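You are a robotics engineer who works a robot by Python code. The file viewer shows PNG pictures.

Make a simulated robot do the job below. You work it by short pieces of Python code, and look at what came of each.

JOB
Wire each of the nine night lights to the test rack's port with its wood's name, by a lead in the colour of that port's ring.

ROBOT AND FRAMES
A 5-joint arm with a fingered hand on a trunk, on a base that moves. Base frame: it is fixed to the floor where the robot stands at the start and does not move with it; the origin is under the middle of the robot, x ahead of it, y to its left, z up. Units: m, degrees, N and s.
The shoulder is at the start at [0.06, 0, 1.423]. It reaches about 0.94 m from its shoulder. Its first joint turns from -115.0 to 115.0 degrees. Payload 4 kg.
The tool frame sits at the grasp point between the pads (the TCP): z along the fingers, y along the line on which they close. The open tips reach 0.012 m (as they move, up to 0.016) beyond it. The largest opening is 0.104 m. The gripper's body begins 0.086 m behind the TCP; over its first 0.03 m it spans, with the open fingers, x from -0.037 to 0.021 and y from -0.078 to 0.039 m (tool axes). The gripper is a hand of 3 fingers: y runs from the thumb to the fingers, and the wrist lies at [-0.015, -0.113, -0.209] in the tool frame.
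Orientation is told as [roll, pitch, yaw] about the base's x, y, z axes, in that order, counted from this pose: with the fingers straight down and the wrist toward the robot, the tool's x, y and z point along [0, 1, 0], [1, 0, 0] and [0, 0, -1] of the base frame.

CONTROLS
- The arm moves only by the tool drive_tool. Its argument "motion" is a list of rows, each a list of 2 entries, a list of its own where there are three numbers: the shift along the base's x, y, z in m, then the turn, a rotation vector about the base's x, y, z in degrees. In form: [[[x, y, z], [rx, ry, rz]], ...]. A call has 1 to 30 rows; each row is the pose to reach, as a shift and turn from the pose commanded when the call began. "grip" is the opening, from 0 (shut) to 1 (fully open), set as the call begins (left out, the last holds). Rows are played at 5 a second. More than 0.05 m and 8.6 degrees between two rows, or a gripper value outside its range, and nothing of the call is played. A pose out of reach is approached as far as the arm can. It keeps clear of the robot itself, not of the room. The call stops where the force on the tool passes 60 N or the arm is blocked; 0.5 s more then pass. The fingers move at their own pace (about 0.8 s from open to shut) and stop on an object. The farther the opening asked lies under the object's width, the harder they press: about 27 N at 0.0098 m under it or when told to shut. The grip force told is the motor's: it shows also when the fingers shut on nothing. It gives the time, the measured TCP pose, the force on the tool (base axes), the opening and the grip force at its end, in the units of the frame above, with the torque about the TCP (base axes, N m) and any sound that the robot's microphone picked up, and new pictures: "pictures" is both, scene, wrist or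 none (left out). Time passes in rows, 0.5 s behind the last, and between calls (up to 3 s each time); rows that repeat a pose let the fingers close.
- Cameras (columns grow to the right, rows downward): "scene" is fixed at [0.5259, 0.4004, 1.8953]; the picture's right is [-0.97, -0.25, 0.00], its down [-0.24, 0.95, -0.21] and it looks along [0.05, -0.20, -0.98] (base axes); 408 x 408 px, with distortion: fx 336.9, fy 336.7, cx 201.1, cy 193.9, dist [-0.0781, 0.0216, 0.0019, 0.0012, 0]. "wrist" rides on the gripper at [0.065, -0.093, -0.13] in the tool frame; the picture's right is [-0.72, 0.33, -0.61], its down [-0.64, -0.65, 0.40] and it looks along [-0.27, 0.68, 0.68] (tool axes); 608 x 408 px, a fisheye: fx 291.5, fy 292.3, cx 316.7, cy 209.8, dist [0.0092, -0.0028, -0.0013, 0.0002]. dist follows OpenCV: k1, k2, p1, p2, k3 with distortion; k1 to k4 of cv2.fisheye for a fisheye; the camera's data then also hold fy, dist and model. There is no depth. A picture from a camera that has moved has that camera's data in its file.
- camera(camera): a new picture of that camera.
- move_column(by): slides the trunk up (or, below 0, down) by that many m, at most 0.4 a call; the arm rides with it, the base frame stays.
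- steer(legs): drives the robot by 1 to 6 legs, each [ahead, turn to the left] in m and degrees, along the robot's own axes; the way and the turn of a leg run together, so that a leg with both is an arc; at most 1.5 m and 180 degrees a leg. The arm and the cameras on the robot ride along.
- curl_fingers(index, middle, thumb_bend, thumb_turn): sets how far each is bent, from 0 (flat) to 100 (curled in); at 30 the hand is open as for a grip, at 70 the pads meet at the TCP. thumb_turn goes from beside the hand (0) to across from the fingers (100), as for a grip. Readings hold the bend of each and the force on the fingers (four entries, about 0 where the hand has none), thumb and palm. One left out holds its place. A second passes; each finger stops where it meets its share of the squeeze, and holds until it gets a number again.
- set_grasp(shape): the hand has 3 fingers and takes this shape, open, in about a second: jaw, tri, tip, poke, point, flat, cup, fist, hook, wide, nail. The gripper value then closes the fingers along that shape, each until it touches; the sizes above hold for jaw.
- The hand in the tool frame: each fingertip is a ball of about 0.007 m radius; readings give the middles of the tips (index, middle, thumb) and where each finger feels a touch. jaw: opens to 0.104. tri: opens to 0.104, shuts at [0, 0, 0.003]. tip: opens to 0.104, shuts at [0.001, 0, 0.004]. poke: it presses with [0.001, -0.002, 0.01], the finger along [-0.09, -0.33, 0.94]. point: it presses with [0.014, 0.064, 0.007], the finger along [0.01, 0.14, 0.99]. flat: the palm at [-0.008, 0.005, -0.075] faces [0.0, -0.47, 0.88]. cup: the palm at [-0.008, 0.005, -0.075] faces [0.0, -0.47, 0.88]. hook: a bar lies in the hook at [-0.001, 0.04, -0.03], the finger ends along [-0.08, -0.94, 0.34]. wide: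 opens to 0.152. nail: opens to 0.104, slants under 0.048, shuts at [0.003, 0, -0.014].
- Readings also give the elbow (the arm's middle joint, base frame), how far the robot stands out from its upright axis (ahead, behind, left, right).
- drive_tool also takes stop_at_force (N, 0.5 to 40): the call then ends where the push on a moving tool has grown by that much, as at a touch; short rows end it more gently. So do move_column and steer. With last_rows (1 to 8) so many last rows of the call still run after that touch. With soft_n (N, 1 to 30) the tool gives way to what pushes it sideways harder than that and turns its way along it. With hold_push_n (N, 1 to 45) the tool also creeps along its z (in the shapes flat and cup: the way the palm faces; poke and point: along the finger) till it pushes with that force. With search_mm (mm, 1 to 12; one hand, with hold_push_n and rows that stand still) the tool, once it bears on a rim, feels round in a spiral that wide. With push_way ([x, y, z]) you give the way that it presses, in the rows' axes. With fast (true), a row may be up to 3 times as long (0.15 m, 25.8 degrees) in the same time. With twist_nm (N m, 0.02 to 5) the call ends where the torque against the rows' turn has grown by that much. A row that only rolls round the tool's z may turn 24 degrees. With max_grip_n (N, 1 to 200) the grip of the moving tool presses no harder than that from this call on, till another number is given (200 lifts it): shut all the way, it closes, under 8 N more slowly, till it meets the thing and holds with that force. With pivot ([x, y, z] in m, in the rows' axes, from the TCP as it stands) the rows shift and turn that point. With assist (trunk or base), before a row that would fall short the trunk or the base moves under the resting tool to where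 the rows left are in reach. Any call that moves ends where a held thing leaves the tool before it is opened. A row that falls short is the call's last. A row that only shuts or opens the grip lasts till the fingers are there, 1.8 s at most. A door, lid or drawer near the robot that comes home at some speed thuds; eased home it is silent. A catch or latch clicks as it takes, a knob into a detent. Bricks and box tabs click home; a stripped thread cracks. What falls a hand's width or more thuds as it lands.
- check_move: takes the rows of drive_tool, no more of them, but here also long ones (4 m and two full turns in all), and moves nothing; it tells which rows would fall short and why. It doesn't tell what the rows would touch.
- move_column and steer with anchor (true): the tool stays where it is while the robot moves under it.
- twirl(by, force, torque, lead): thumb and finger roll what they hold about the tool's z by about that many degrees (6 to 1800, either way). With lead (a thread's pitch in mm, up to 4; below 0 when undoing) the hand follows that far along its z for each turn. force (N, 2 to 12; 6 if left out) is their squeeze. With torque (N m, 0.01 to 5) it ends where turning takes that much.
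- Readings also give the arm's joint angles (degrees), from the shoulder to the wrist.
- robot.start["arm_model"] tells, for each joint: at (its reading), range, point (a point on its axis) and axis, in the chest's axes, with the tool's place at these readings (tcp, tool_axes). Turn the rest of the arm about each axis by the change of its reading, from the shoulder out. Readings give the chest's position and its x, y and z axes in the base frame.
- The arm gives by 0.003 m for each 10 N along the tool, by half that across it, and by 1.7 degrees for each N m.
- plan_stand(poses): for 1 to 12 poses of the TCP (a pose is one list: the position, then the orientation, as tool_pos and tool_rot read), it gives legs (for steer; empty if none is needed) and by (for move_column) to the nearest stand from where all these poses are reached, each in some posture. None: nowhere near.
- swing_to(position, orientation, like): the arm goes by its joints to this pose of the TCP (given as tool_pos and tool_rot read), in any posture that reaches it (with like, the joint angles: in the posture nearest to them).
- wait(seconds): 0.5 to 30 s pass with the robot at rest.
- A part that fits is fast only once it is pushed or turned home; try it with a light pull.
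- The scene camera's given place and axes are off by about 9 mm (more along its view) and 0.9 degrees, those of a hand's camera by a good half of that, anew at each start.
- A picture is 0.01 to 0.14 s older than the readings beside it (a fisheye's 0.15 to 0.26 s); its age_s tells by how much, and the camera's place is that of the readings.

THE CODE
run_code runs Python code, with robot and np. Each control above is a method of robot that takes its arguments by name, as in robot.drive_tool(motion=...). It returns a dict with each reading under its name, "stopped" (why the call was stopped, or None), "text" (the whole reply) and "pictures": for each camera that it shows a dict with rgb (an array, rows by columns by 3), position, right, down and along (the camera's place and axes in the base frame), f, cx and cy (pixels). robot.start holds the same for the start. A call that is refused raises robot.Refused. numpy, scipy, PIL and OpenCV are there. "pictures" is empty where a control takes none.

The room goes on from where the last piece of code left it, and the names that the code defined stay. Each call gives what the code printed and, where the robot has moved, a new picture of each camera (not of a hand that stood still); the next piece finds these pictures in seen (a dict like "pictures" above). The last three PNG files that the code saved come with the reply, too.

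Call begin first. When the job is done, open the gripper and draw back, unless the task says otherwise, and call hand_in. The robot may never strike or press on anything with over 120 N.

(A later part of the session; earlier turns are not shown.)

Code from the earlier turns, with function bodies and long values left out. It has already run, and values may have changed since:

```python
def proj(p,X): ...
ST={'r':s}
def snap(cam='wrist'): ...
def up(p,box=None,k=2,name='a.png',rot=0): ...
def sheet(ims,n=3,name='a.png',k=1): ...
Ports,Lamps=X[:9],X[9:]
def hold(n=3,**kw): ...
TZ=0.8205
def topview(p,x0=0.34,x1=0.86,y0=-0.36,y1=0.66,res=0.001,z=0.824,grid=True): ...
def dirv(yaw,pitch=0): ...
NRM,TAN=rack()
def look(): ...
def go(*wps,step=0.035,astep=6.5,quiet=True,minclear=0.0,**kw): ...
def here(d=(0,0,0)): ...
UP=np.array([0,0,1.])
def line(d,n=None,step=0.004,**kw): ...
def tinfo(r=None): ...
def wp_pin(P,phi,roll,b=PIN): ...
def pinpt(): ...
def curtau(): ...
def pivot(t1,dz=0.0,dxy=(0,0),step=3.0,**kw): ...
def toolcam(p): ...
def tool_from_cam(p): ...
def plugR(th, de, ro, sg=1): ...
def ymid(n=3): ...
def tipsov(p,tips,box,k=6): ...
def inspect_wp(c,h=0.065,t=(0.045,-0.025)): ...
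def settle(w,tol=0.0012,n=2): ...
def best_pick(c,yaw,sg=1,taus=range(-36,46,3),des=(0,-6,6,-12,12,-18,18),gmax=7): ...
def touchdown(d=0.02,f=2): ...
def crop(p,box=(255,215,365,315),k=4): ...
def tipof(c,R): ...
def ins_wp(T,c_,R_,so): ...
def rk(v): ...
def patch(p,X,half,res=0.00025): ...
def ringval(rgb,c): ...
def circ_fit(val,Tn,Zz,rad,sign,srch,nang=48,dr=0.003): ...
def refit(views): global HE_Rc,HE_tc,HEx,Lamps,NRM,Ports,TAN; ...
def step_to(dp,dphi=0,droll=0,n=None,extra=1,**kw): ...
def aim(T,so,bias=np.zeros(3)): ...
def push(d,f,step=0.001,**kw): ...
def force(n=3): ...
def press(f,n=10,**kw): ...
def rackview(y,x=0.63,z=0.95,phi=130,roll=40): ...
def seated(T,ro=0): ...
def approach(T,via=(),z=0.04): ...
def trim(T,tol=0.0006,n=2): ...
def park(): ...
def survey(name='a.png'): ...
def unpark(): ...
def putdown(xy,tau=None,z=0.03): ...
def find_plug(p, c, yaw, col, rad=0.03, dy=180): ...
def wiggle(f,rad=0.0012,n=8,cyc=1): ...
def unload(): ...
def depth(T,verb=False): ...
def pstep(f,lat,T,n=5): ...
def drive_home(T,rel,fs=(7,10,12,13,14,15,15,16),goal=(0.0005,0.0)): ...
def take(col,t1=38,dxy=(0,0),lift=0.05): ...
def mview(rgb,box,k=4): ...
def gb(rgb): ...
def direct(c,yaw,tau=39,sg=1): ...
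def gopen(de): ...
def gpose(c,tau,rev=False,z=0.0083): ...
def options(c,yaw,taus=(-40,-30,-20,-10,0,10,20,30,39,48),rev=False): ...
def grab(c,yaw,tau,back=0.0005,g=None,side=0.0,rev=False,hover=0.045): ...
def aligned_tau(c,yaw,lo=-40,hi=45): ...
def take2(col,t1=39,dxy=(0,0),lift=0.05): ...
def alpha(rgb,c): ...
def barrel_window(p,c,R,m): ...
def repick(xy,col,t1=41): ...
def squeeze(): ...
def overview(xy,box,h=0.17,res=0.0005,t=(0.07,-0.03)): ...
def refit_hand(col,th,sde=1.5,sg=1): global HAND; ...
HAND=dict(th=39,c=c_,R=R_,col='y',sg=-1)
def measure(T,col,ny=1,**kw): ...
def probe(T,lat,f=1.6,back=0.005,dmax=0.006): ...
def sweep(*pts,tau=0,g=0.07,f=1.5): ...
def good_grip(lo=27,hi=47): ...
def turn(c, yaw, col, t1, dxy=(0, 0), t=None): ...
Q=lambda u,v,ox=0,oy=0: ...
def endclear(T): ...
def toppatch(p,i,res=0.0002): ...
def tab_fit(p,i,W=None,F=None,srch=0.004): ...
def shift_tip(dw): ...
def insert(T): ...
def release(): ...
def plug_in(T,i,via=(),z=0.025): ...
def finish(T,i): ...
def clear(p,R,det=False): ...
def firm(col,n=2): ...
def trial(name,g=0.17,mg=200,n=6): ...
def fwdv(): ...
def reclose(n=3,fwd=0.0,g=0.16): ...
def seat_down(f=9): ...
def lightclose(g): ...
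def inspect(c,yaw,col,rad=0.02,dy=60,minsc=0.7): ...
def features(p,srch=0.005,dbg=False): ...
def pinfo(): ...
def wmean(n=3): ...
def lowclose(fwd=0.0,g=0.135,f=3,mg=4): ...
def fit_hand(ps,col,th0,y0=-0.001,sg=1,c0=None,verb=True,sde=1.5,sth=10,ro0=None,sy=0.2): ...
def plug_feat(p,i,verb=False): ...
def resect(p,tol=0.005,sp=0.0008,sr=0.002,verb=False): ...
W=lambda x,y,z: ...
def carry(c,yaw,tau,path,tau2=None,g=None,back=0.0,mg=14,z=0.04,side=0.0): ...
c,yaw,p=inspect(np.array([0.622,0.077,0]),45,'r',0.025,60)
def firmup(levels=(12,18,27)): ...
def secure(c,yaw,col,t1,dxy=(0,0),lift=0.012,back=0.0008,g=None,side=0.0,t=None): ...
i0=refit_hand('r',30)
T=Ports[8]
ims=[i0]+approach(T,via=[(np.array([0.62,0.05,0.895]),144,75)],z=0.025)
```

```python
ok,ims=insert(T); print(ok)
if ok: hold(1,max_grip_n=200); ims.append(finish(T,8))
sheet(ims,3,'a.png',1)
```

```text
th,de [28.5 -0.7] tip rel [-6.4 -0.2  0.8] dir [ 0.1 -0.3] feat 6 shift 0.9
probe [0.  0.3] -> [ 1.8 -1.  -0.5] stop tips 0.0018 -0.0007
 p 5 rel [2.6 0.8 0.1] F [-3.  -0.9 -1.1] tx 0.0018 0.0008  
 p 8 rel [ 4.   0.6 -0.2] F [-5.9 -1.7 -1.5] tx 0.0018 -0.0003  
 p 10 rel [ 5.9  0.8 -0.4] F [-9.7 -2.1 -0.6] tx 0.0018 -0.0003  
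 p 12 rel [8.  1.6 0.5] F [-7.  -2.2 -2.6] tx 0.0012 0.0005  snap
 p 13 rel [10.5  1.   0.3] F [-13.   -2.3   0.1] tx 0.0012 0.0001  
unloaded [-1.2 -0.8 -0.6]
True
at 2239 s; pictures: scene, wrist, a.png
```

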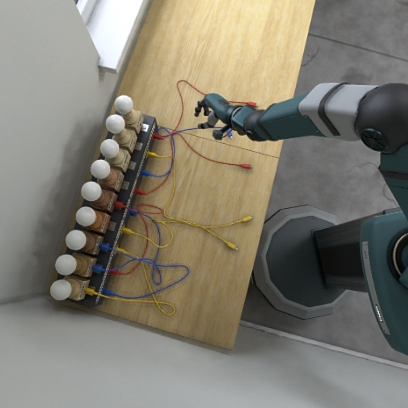

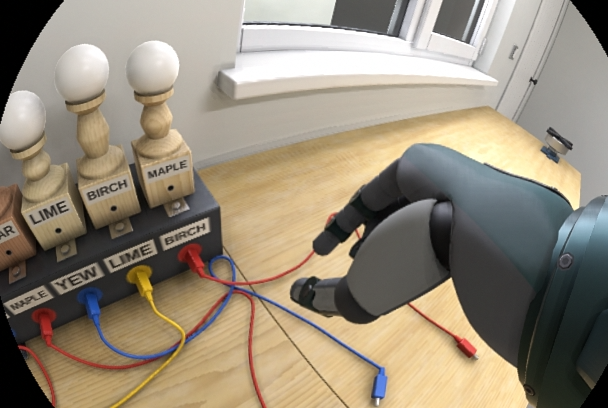

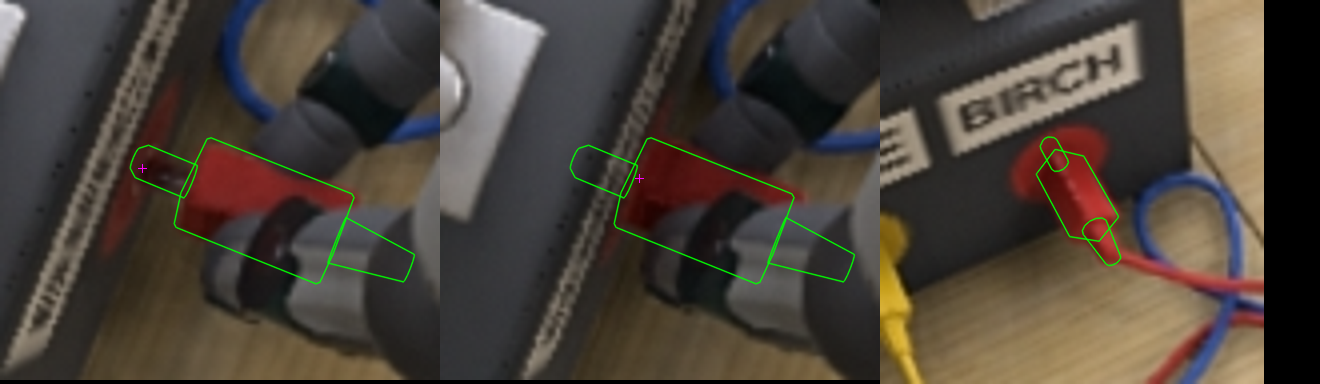

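```python
go(inspect_wp(np.array([0.68,0.02,0]),h=0.06)); p=look(); uv=proj(p,np.array([0.71,0.01,TZ])); u,v=int(uv[0]),int(uv[1]); up(p,(u-90,v-70,u+70,v+70),6,'a.png')
img,pr=overview(np.array([0.58,0.03,0]),(0.40,0.80,-0.20,0.25),h=0.15,res=0.0005); up(img,None,1,'b.png')
```

```text
at 2243 s; pictures: scene, wrist, a.png, b.png
```

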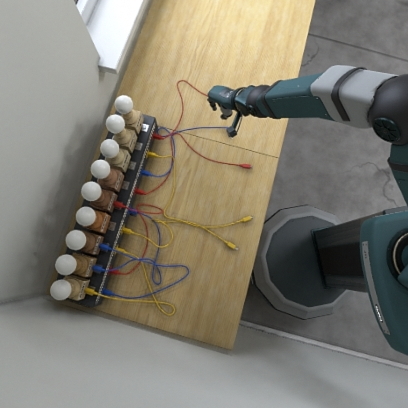

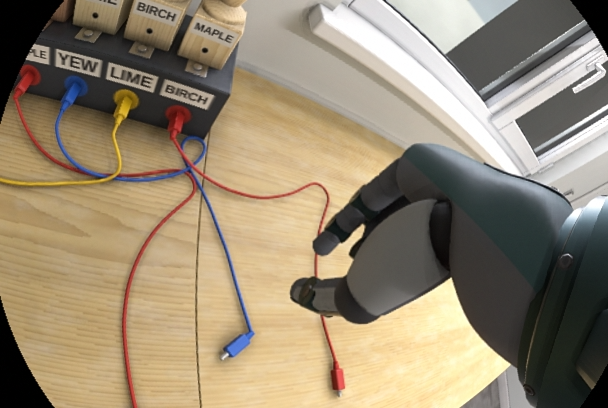

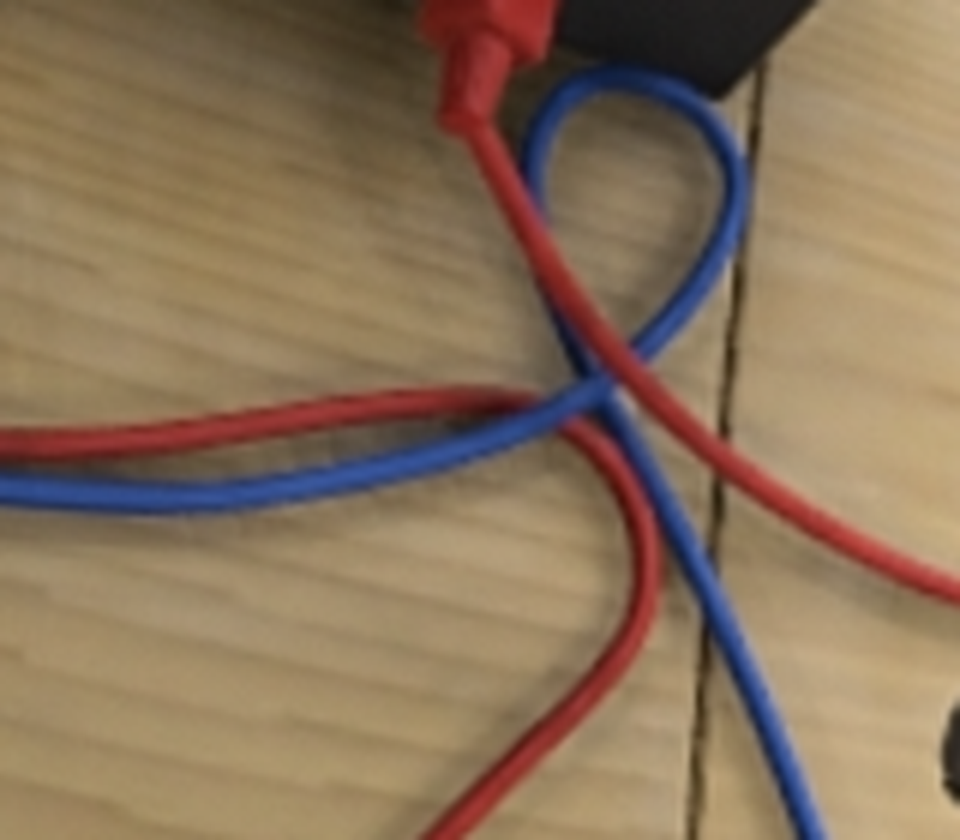

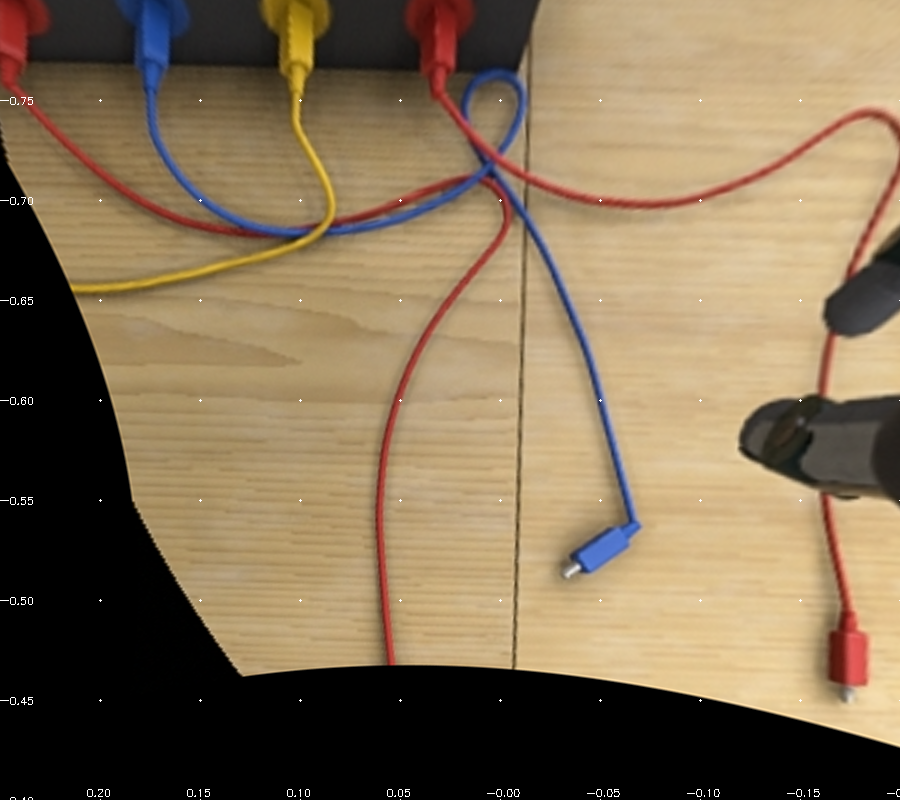

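```python
go((np.array([0.48,0.25,0.96]),143,0))
c,yaw,p=inspect(np.array([0.43,0.32,0]),172,'y',0.015,30)
def nudge(c,yaw,dyaw,r=0.036,hb=0.024):
    H=np.r_[c[:2],0]-dirv(yaw)*hb; s=np.sign(dyaw); a0=yaw-s*36; n=int(np.ceil((abs(dyaw)+14)/22))
    pts=[H+dirv(a0)*0.040]+[H+dirv(a0+s*(abs(dyaw)+14)*i/n)*r for i in range(1,n+1)]; print(np.array(pts)[:,:2].round(3))
    sweep(*pts); hold(2,grip=0.2); return H+dirv(yaw+dyaw)*hb,yaw+dyaw
c2,y2=nudge(c,yaw,-75)
c,yaw,p=inspect(c2,y2,'y',0.035,80); print(options(c,yaw)); up(p,None,1.5,'a.png')
```

```text
plug [0.4364 0.3166 0.8257] 161.7 d-psi 155 score 0.95 rms 0.11
[[0.421 0.297]
 [0.423 0.309]
 [0.425 0.32 ]
 [0.43  0.33 ]
 [0.438 0.338]
 [0.448 0.343]]
sweep h 9.1
plug [0.4659 0.3582 0.8257] 137.5 d-psi 126 score 0.98 rms 0.1
[(-40, -8, np.True_, 0.009), (-30, 0, np.True_, 0.01), (-20, 11, np.True_, 0.011), (-10, 23, np.True_, 0.012), (0, 38, np.True_, 0.012), (10, 52, np.True_, 0.012), (20, 65, np.True_, 0.011), (30, 74, np.True_, 0.01), (39, 81, np.True_, 0.009), (48, 86, np.True_, 0.008)]
at 2263 s; pictures: scene, wrist, a.png
```

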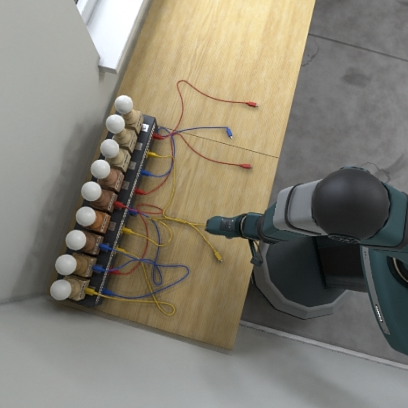

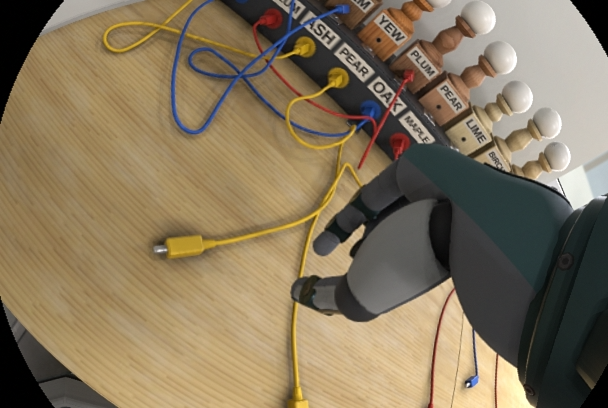

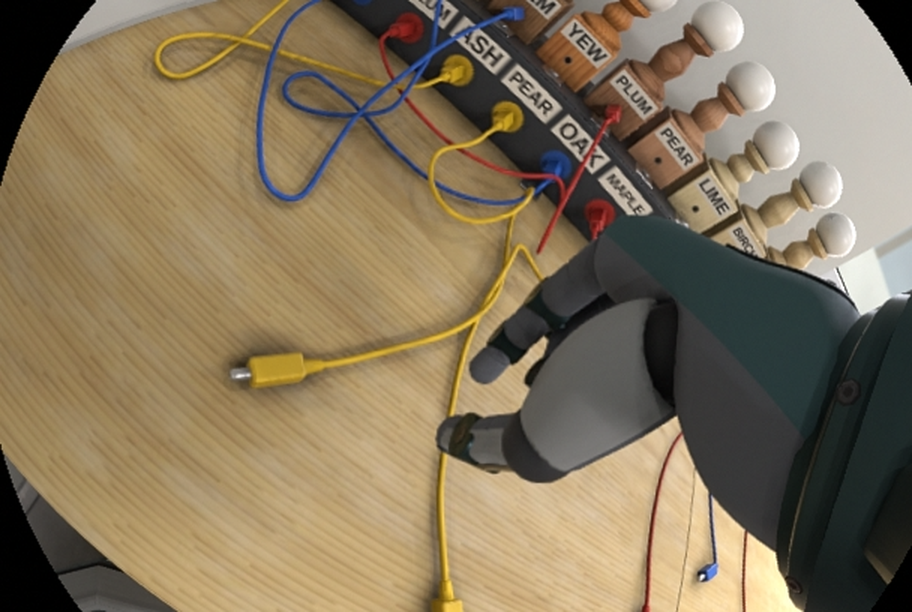

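```python
c,yaw,p=turn(c,yaw,'y',28,dxy=(0.05,0.022)); print(options(c,yaw)); up(p,None,1.5,'a.png')
```

```text
tau -30.298117331686168 askew 0 touch h 8.9 xy err [-0.6  0. ] True
light 0.0075 4.5
plug [0.5153 0.3801 0.8257] 100.6 d-psi 88 score 0.97 rms 0.08
[(-40, -45, np.True_, 0.009), (-30, -38, np.True_, 0.01), (-20, -28, np.True_, 0.011), (-10, -15, np.True_, 0.012), (0, -1, np.True_, 0.012), (10, 14, np.True_, 0.012), (20, 26, np.True_, 0.011), (30, 36, np.True_, 0.01), (39, 42, np.True_, 0.009), (48, 47, np.True_, 0.008)]
at 2283 s; pictures: scene, wrist, a.png
```

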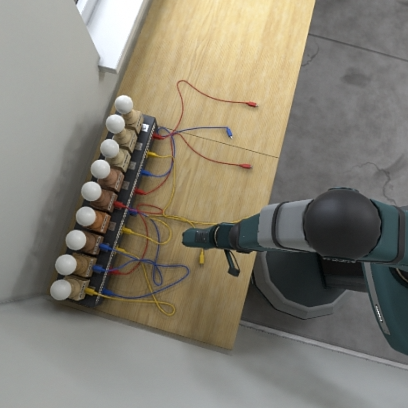

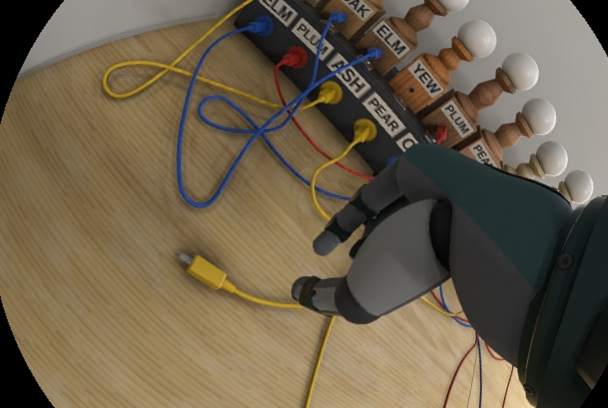

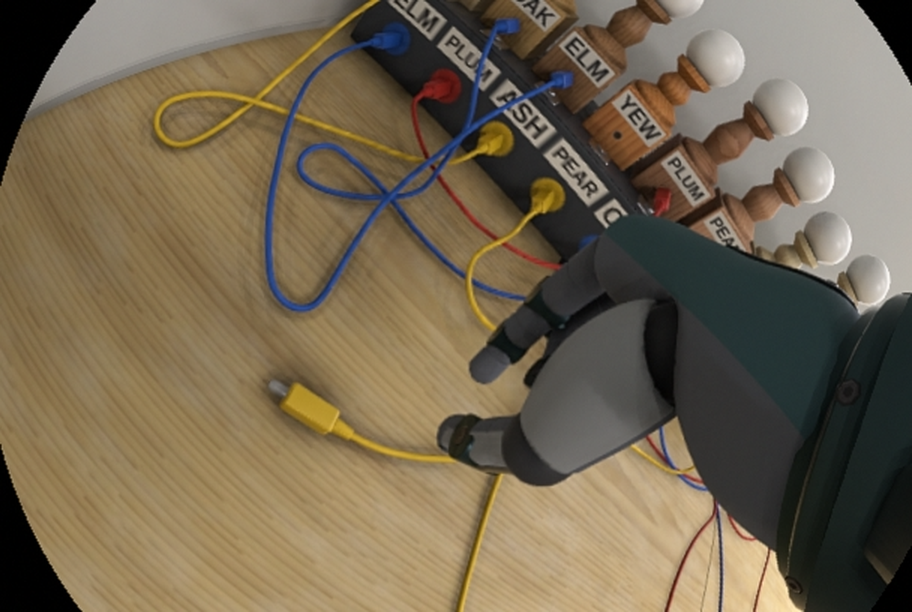

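```python
ims=secure(c,yaw,'y',33,dxy=(0.018,0.004),back=0.0); sheet(ims,3,'a.png',1); endclear(Lamps[5])
```

```text
tau 0.39004665473201755 askew 0 touch h 8.7 xy err [-0.2 -1. ] True
light 0.0102 3.8 3.6
in hand th,de,ro [25.  -1.4 -1. ] tip [22.  -0.3 14.8] pinch fwd/up [-3. -1.] rms 0.096 barrel
  sq 12 12.5 w 0.0082 sep 18.3 dx 0.7
  sq 18 18.3 w 0.0071 sep 17.8 dx 1.9
  sq 27 26.8 w 0.0061 sep 17.7 dx 0.8
in hand th,de,ro [25.  -1.5 -1. ] tip [21.1  0.5 16.5] pinch fwd/up [-2.9 -2.9] rms 0.12 barrel
  w 0.006 gf 27.3 ff [25.3, 0.0, 0.0, 0.1, 25.2, 0.0] tips [0.0011, 0.0091, 0.0045] [0.0, -0.0082, 0.0019] touch [[0.0011, 0.0067, 0.0034], None, [0.0007, -0.0048, 0.0028]] F [-0.4, -0.1, -0.2] pos [0.532, 0.3825, 0.844]
[ 30.  72.  56.  33. 102.] {'table': (0.0926, 0), 'rack': (0.0071, 0), 'lamps': (0.0125, 0), 'bulbs': (0.0383, 13), 'wall': (0.3753, 12), 'plugs': (0.0485, 5)}
at 2301 s; pictures: scene, wrist, a.png
```

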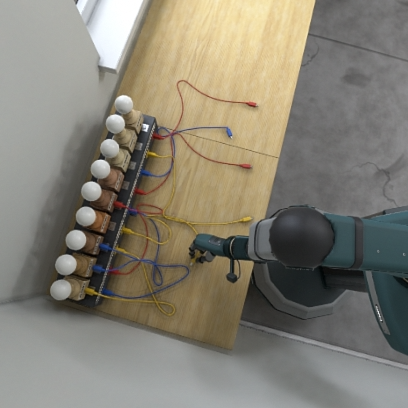

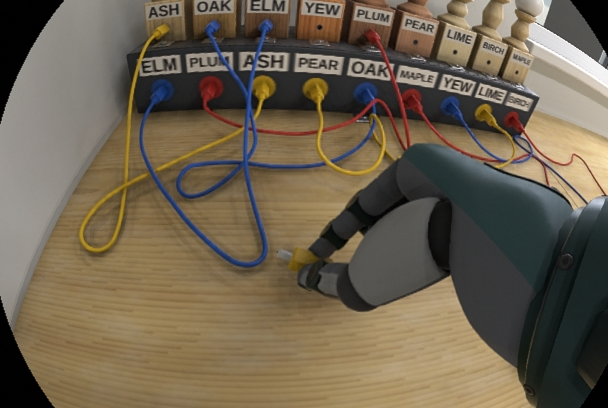

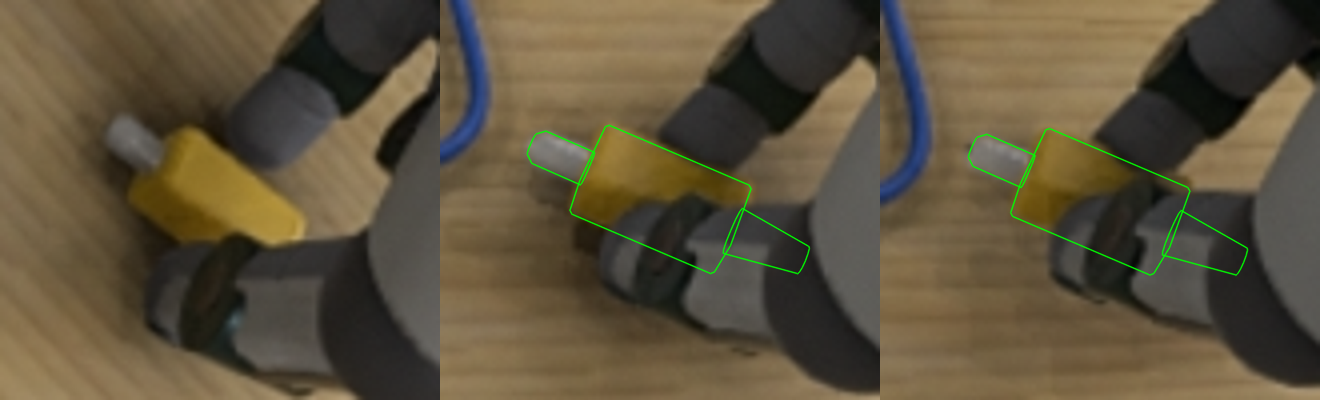

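```python
hold(3,grip=0.0,max_grip_n=20); line(UP*0.025,step=0.008); ims=[refit_hand('y',25)]
go((np.array([0.54,0.32,0.89]),140,65),(np.array([0.58,0.26,0.91]),148,90),step=0.015); ims.append(refit_hand('y',25)); tinfo()
T=Lamps[5]
if HAND['th']>17 and pinfo()[1]>-4.2:
    ims+=approach(T,via=[(np.array([0.66,0.23,0.96]),158,100)],z=0.025); tinfo(); endclear(T)
sheet(ims,3,'a.png',1); up(look(),None,1.5,'b.png')
```

```text
in hand th,de,ro [17.   1.2 -2. ] tip [23.2  1.5 13.4] pinch fwd/up [-3.3 -2.8] rms 0.126 barrel
in hand th,de,ro [27.6 -2.4 -0.5] tip [20.5 -0.7 16.3] pinch fwd/up [-2.3 -1.8] rms 0.129 barrel
  w 0.0069 gf 19.8 ff [18.3, 0.0, 0.0, 0.0, 18.3, 0.0] tips [0.0013, 0.0085, 0.0032] [0.0005, -0.0095, 0.0026] touch [[0.0013, 0.0059, 0.0028], None, [0.001, -0.006, 0.0031]] F [-1.0, 0.1, -0.1] pos [0.5768, 0.2598, 0.9104]
F [-0.2 -0.6  1. ]
th,de [22.4  2.5] tip rel [-10.7  -2.4   1.4] dir [-7.1  1.1] feat 5 shift 0.8
th,de [31.7 -3.2] tip rel [-6.7  5.1 -2.3] dir [10.2 -4.2] feat 5 shift 0.8
  w 0.0071 gf 20.0 ff [19.2, 0.0, 0.1, 0.0, 19.4, 0.0] tips [0.0013, 0.0085, 0.0032] [-0.0015, -0.0087, 0.0025] touch [[-0.0003, 0.0057, 0.0025], None, [-0.0012, -0.0061, 0.0014]] F [-0.4, -0.1, 0.0] pos [0.7705, 0.2232, 0.9276]
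[ 30.  70.  62.  25. 108.] {'table': (0.0899, 0), 'rack': (0.0044, 0), 'lamps': (0.0132, 0), 'bulbs': (0.045, 13), 'wall': (0.3718, 12), 'plugs': (0.048, 5)}
at 2316 s; pictures: scene, wrist, a.png, b.png
```

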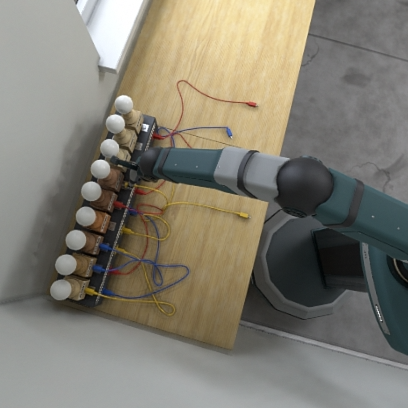

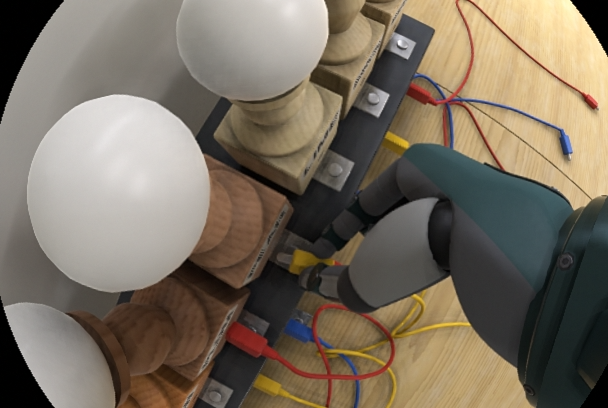

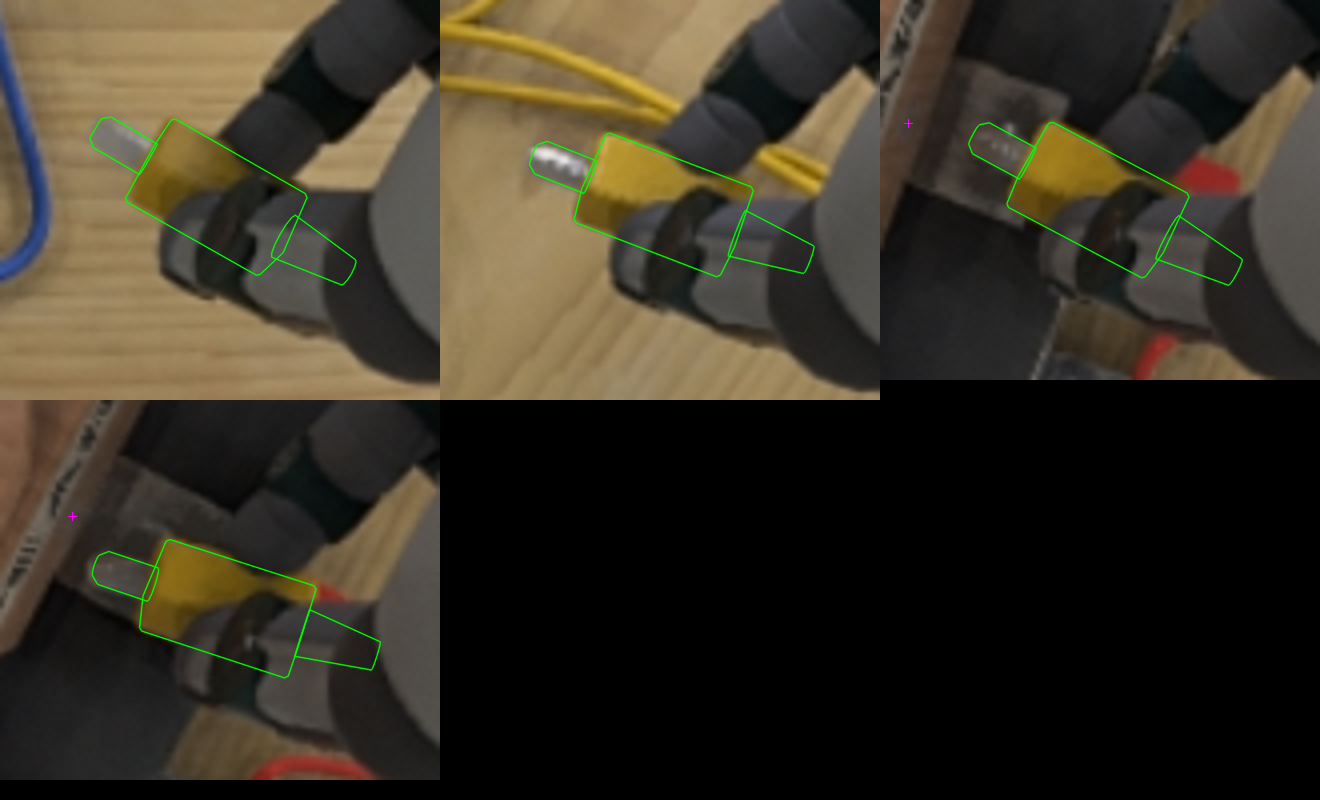

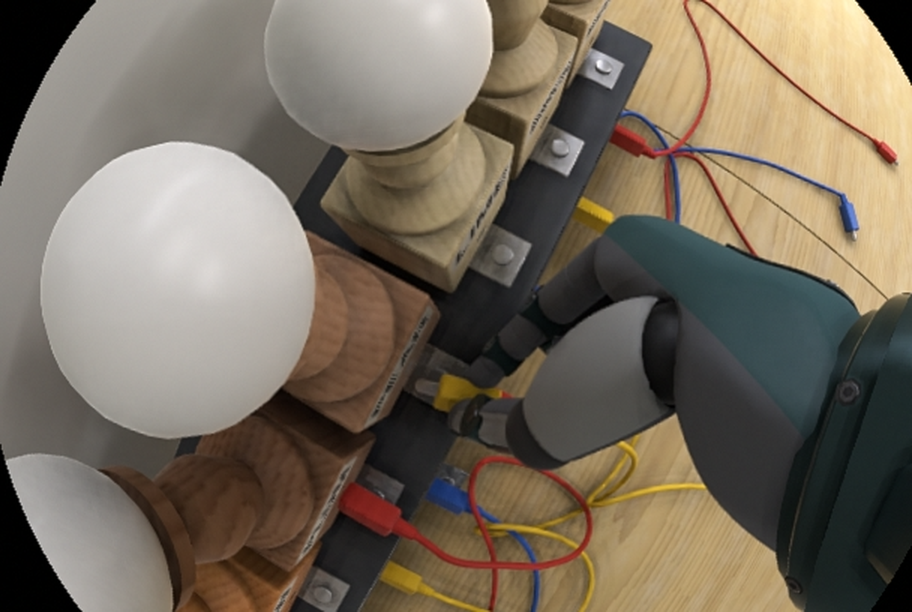

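```python
hold(2,grip=0.0,max_grip_n=14); go(here(-NRM*0.03),here(-NRM*0.08+UP*0.01),(np.array([0.60,0.25,0.90]),150,90),(np.array([0.55,0.33,0.875]),138,55),step=0.015); i0=refit_hand('y',26); tinfo()
c,yaw=putdown((0.55,0.365),max(15,min(32,HAND['th'])),z=0.02); hold(1,max_grip_n=200)
c,yaw,p=inspect(c,yaw+15,'y',0.03,70); print(options(c,yaw)); up(p,None,1.5,'a.png')
```

```text
in hand th,de,ro [17.7  2.1 -5.1] tip [21.1  1.8 16.8] pinch fwd/up [-2.5 -6.3] rms 0.388 barrel
  w 0.0065 gf 13.6 ff [13.2, 0.0, 0.0, 0.0, 13.1, 0.1] tips [0.0003, 0.0101, 0.0032] [-0.0013, -0.0087, 0.0032] touch [[0.0016, 0.0068, 0.0033], None, [0.0002, -0.005, 0.0038]] F [0.4, 0.2, -1.0] pos [0.5494, 0.3314, 0.8758]
plug [0.5515 0.3623 0.8257] 77.2 d-psi 67 score 0.95 rms 0.1
[(-40, -66, np.True_, 0.009), (-30, -58, np.True_, 0.01), (-20, -48, np.True_, 0.011), (-10, -35, np.True_, 0.012), (0, -21, np.True_, 0.012), (10, -7, np.True_, 0.012), (20, 5, np.True_, 0.011), (30, 15, np.True_, 0.01), (39, 21, np.True_, 0.009), (48, 26, np.True_, 0.008)]
at 2333 s; pictures: scene, wrist, a.png
```

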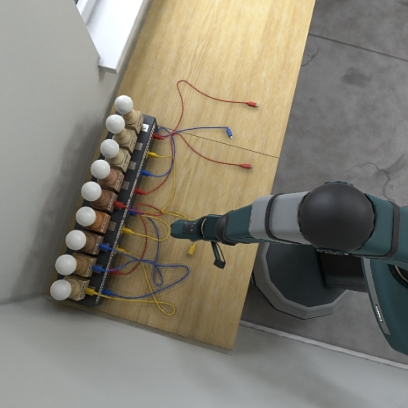

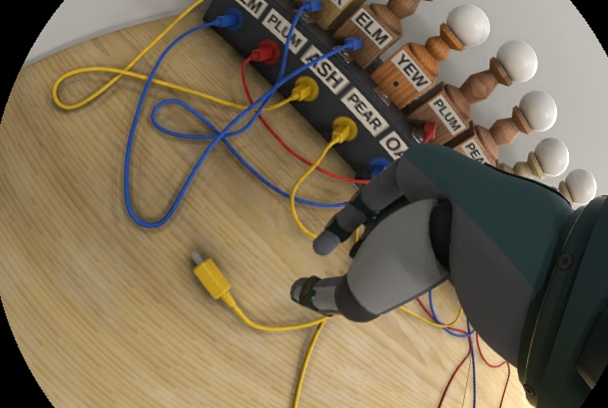

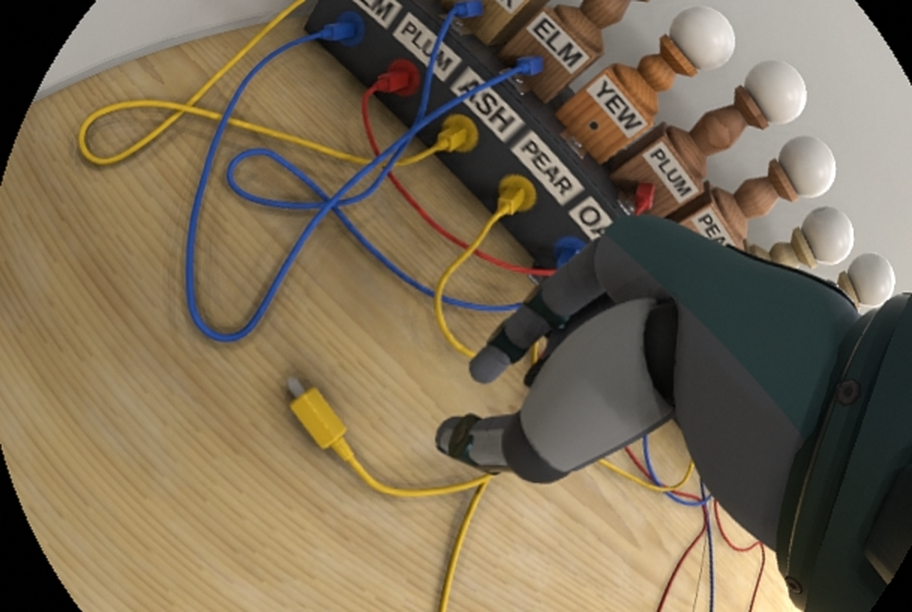

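```python
ims=secure(c,yaw,'y',30,t=30,back=0.0008); sheet(ims,3,'a.png',1); endclear(Lamps[5])
```

```text
tau 30 askew 15 touch h 8.0 xy err [-3.1  0.3] True
light 0.0075 3.0 3.7
in hand th,de,ro [35.2 -5.   0.5] tip [18.5 -2.2 18.5] pinch fwd/up [-2.2 -1.6] rms 0.105 barrel
  sq 12 5.5 w 0.0065 sep 23.5 dx 0.6
  sq 18 8.1 w 0.0071 sep 23.3 dx -0.8
  sq 27 12.3 w 0.0076 sep 19.9 dx 1.5
in hand th,de,ro [31.9 -2.7 -1.3] tip [20.6 -1.2 18. ] pinch fwd/up [-3.5 -1.4] rms 0.103 barrel
  w 0.0076 gf 12.2 ff [11.5, 0.0, 0.1, 0.0, 11.4, 0.0] tips [0.002, 0.0091, 0.0048] [0.0021, -0.0111, 0.0028] touch [[0.0016, 0.0055, 0.0029], None, [0.003, -0.0062, 0.004]] F [0.4, 0.2, 0.3] pos [0.5487, 0.359, 0.8456]
[ 30.  70.  63.  24. 108.] {'table': (0.0895, 0), 'rack': (0.004, 0), 'lamps': (0.0148, 0), 'bulbs': (0.0462, 13), 'wall': (0.3716, 12), 'plugs': (0.0476, 5)}
at 2349 s; pictures: scene, wrist, a.png
```

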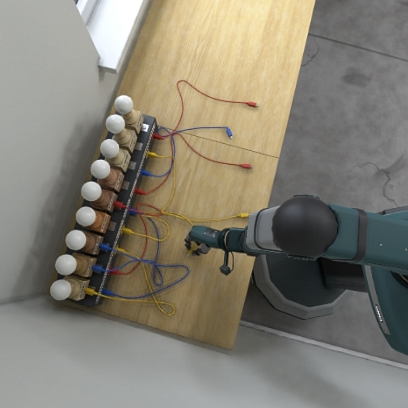

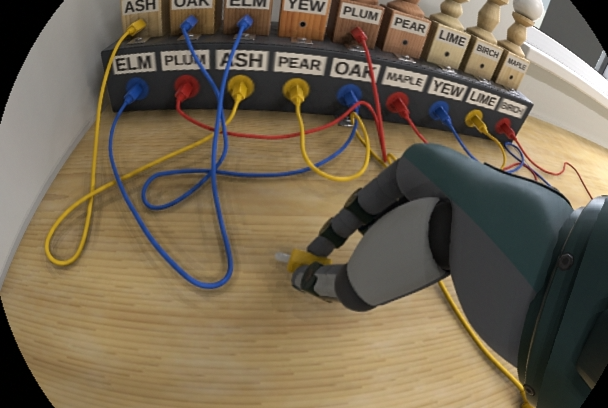

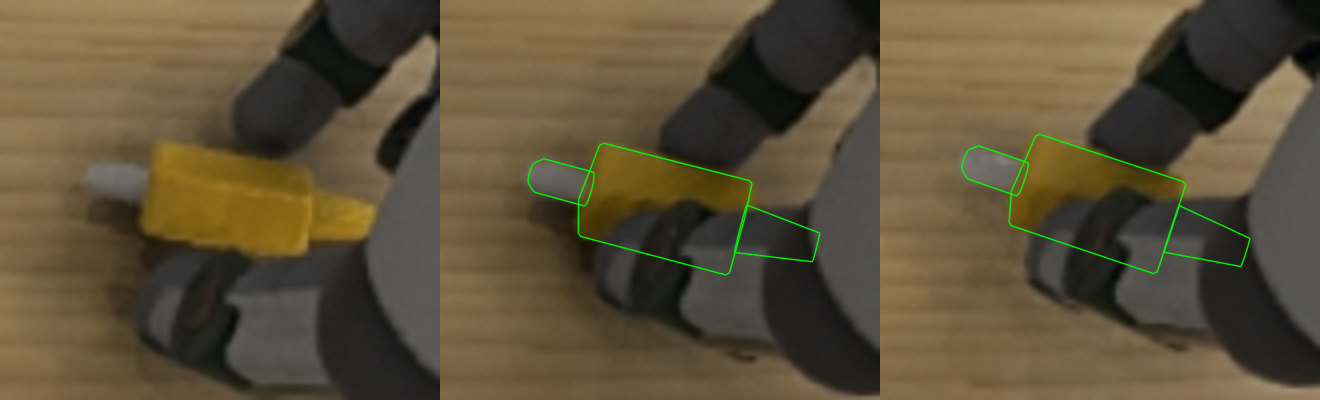

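```python
line(UP*0.025,step=0.008); ims=[refit_hand('y',31)]
go((np.array([0.55,0.31,0.89]),140,65),(np.array([0.58,0.26,0.91]),148,90),step=0.015); ims.append(refit_hand('y',31)); tinfo()
T=Lamps[5]
if HAND['th']>20 and pinfo()[1]>-4.2:
    ims+=approach(T,via=[(np.array([0.66,0.23,0.96]),155,102)],z=0.025); tinfo(); endclear(T)
sheet(ims,3,'a.png',1)
```

```text
in hand th,de,ro [32.2 -2.8 -1.1] tip [20.6 -1.3 17.8] pinch fwd/up [-3.4 -1.2] rms 0.1 barrel
in hand th,de,ro [32.3 -2.4 -0.3] tip [20.5 -0.8 18.2] pinch fwd/up [-3.5 -1.4] rms 0.098 barrel
  w 0.0076 gf 12.0 ff [11.4, 0.1, 0.0, 0.1, 11.5, 0.0] tips [0.002, 0.0091, 0.0048] [0.0021, -0.0111, 0.0028] touch [[0.0026, 0.0062, 0.0032], None, [0.003, -0.006, 0.0043]] F [-0.8, 0.0, 0.1] pos [0.5805, 0.2587, 0.9107]
F [-0.2  0.3  0.1]
th,de [32.5 -1. ] tip rel [-14.9   1.7   1. ] dir [-1.1 -0.9] feat 6 shift 2.1
th,de [33.9 -0.7] tip rel [-5.  -1.3 -0.4] dir [ 0.8 -1.4] feat 6 shift 1.5
  w 0.0083 gf 12.3 ff [12.0, 0.0, 0.0, 0.1, 11.9, 0.0] tips [0.0024, 0.0117, 0.0041] [0.0023, -0.0103, 0.0024] touch [[0.002, 0.0071, 0.0031], None, [0.0017, -0.0045, 0.0033]] F [-0.7, -0.1, -0.2] pos [0.7689, 0.2225, 0.9272]
[ 30.  69.  66.  19. 107.] {'table': (0.09, 0), 'rack': (0.0045, 0), 'lamps': (0.0137, 0), 'bulbs': (0.0511, 13), 'wall': (0.3705, 12), 'plugs': (0.0472, 5)}
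at 2361 s; pictures: scene, wrist, a.png
```

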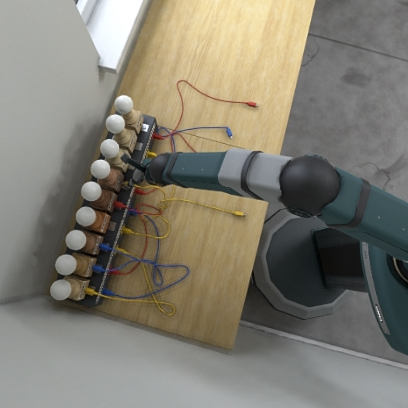

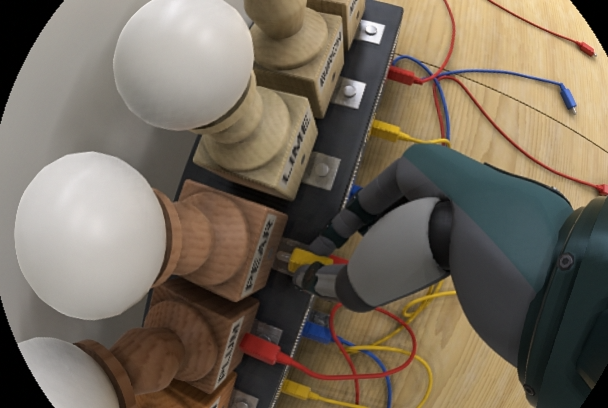

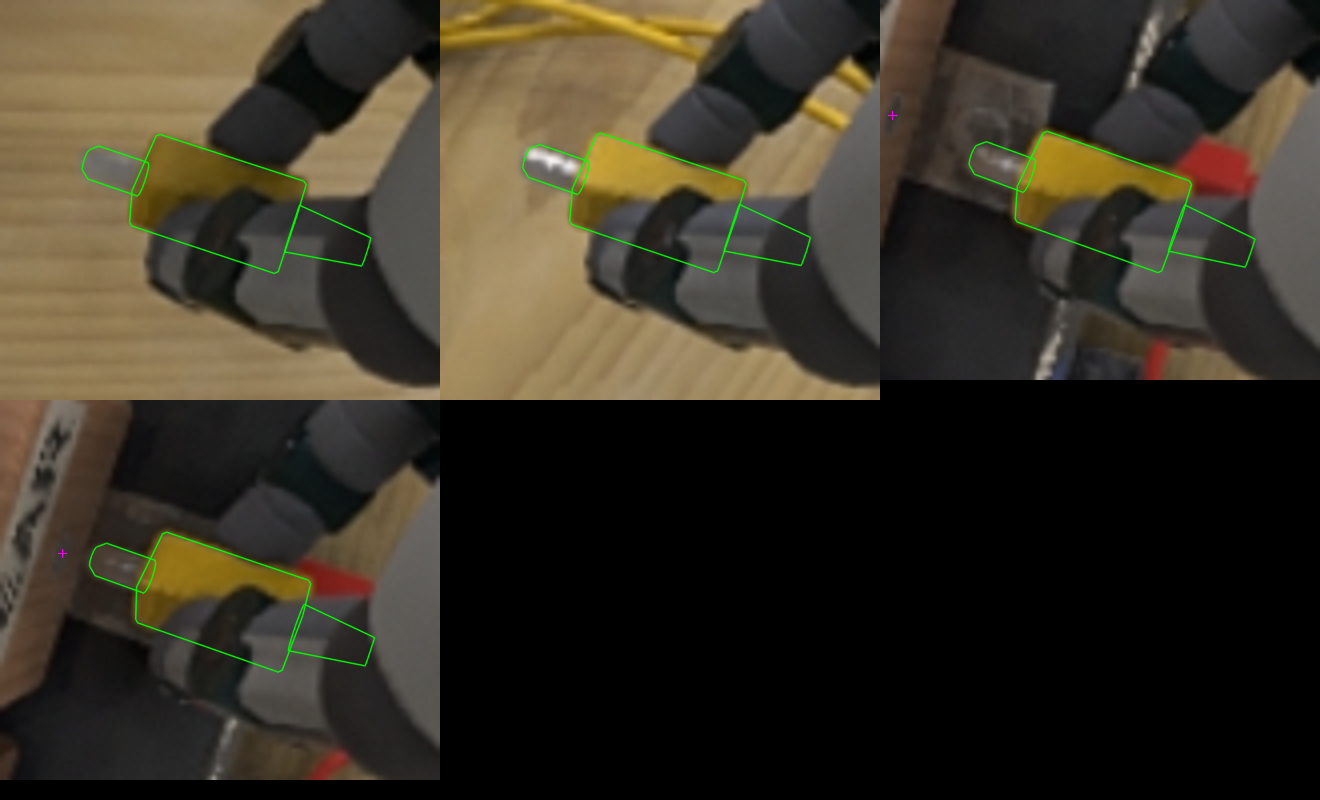

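```python
ok,ims=insert(T); print(ok)
if ok: ims.append(finish(T,14))
sheet(ims,3,'a.png',1)
```

```text
th,de [33.4 -0.7] tip rel [-5.2 -0.3 -0.1] dir [ 0.5 -1. ] feat 6 shift 1.2
probe [0.  0.3] -> [ 2.4 -0.8 -0.5] stop tips 0.001 -0.0098
 p 5 rel [ 9.3  0.8 -0. ] F [-1.1  0.8 -0.4] tx 0.001 -0.0095  
 p 8 rel [16.3  1.9  0.8] F [-0.2 -0.2 -0.6] tx 0.0015 -0.0161  
THUMB GIVES
unloaded [-1.6  0.3  0. ]
False
at 2376 s; pictures: scene, wrist, a.png
```

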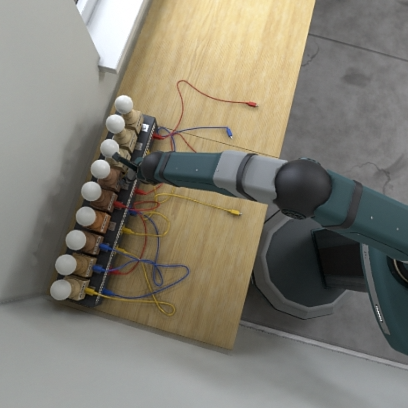

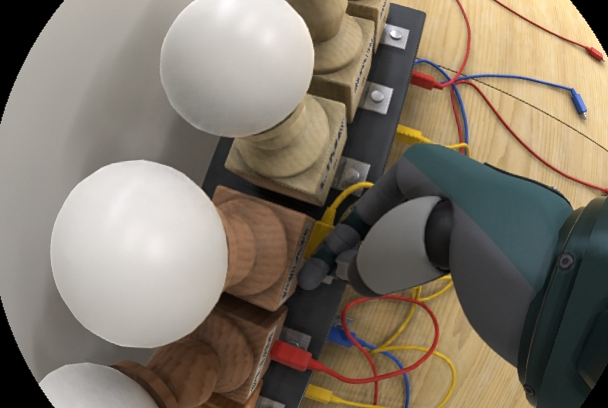

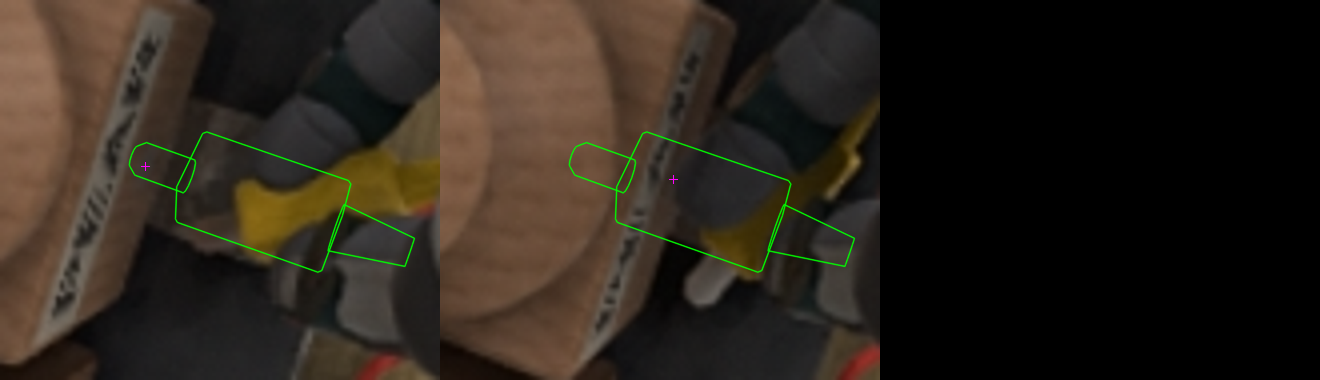

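```python
tinfo(); p=look(); up(p,(250,150,430,330),5,'a.png'); s=snap('scene'); up(s,(90,140,190,240),8,'b.png')
```

```text
w 0.0007 gf 26.9 ff [0.0, 0.0, 0.0, 0.0, 0.0, 0.0] tips [0.0048, -0.0161, -0.0057] [-0.0055, 0.0107, -0.0051] touch None F [-2.3, 0.4, -0.1] pos [0.7911, 0.2239, 0.9285]
at 2380 s; pictures: scene, wrist, a.png, b.png
```

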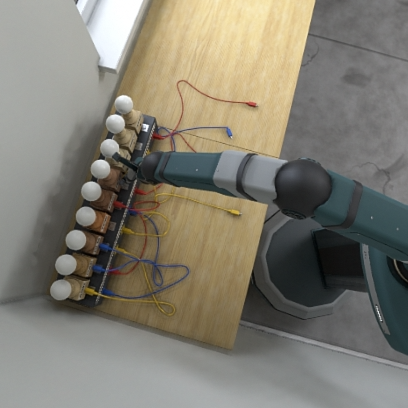

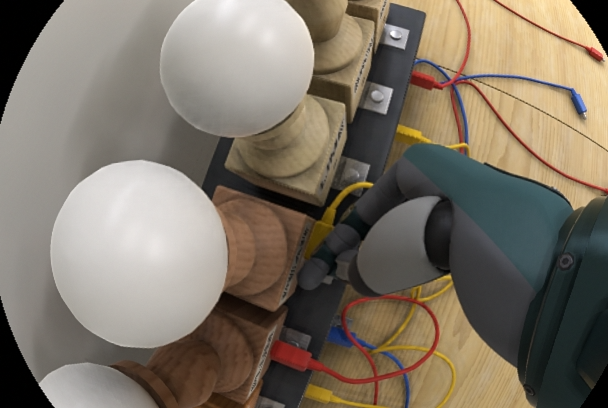

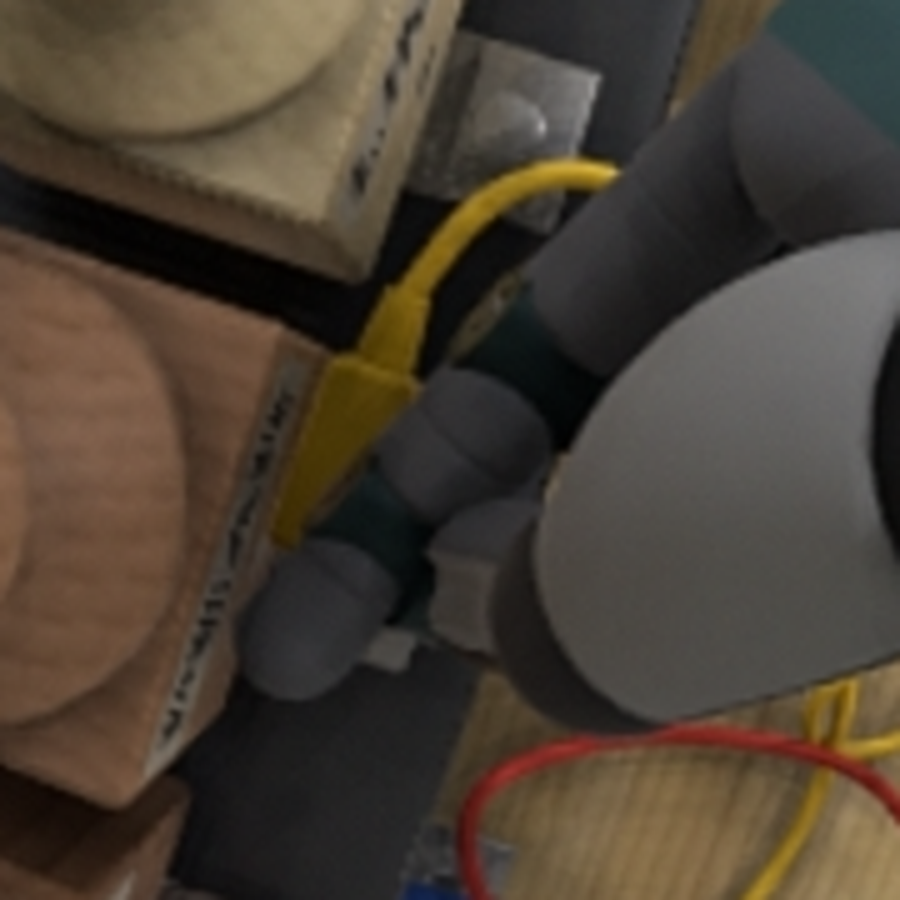

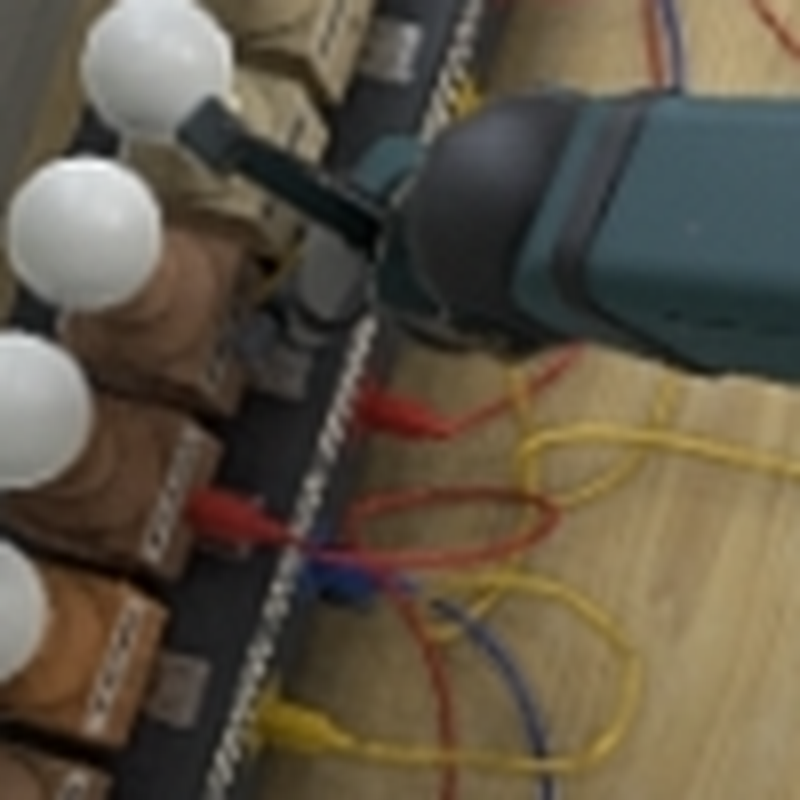

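```python
line(-NRM*0.003+UP*0.002,step=0.001); ims=[crop(look(),(250,170,400,310),3)]
line(-NRM*0.004+UP*0.014,step=0.002); ims.append(crop(look(),(250,170,400,310),3))
line(-NRM*0.012+UP*0.014,step=0.003); ims.append(crop(look(),(250,170,400,310),3)); tinfo()
sheet(ims,3,'a.png',1)
```

```text
w 0.001 gf 27.1 ff [0.0, 0.0, 0.0, 0.0, 0.1, 0.0] tips [0.0048, -0.0161, -0.0057] [-0.0055, 0.0107, -0.0051] touch None F [0.1, -0.1, -0.4] pos [0.7723, 0.2251, 0.958]
at 2390 s; pictures: scene, wrist, a.png
```

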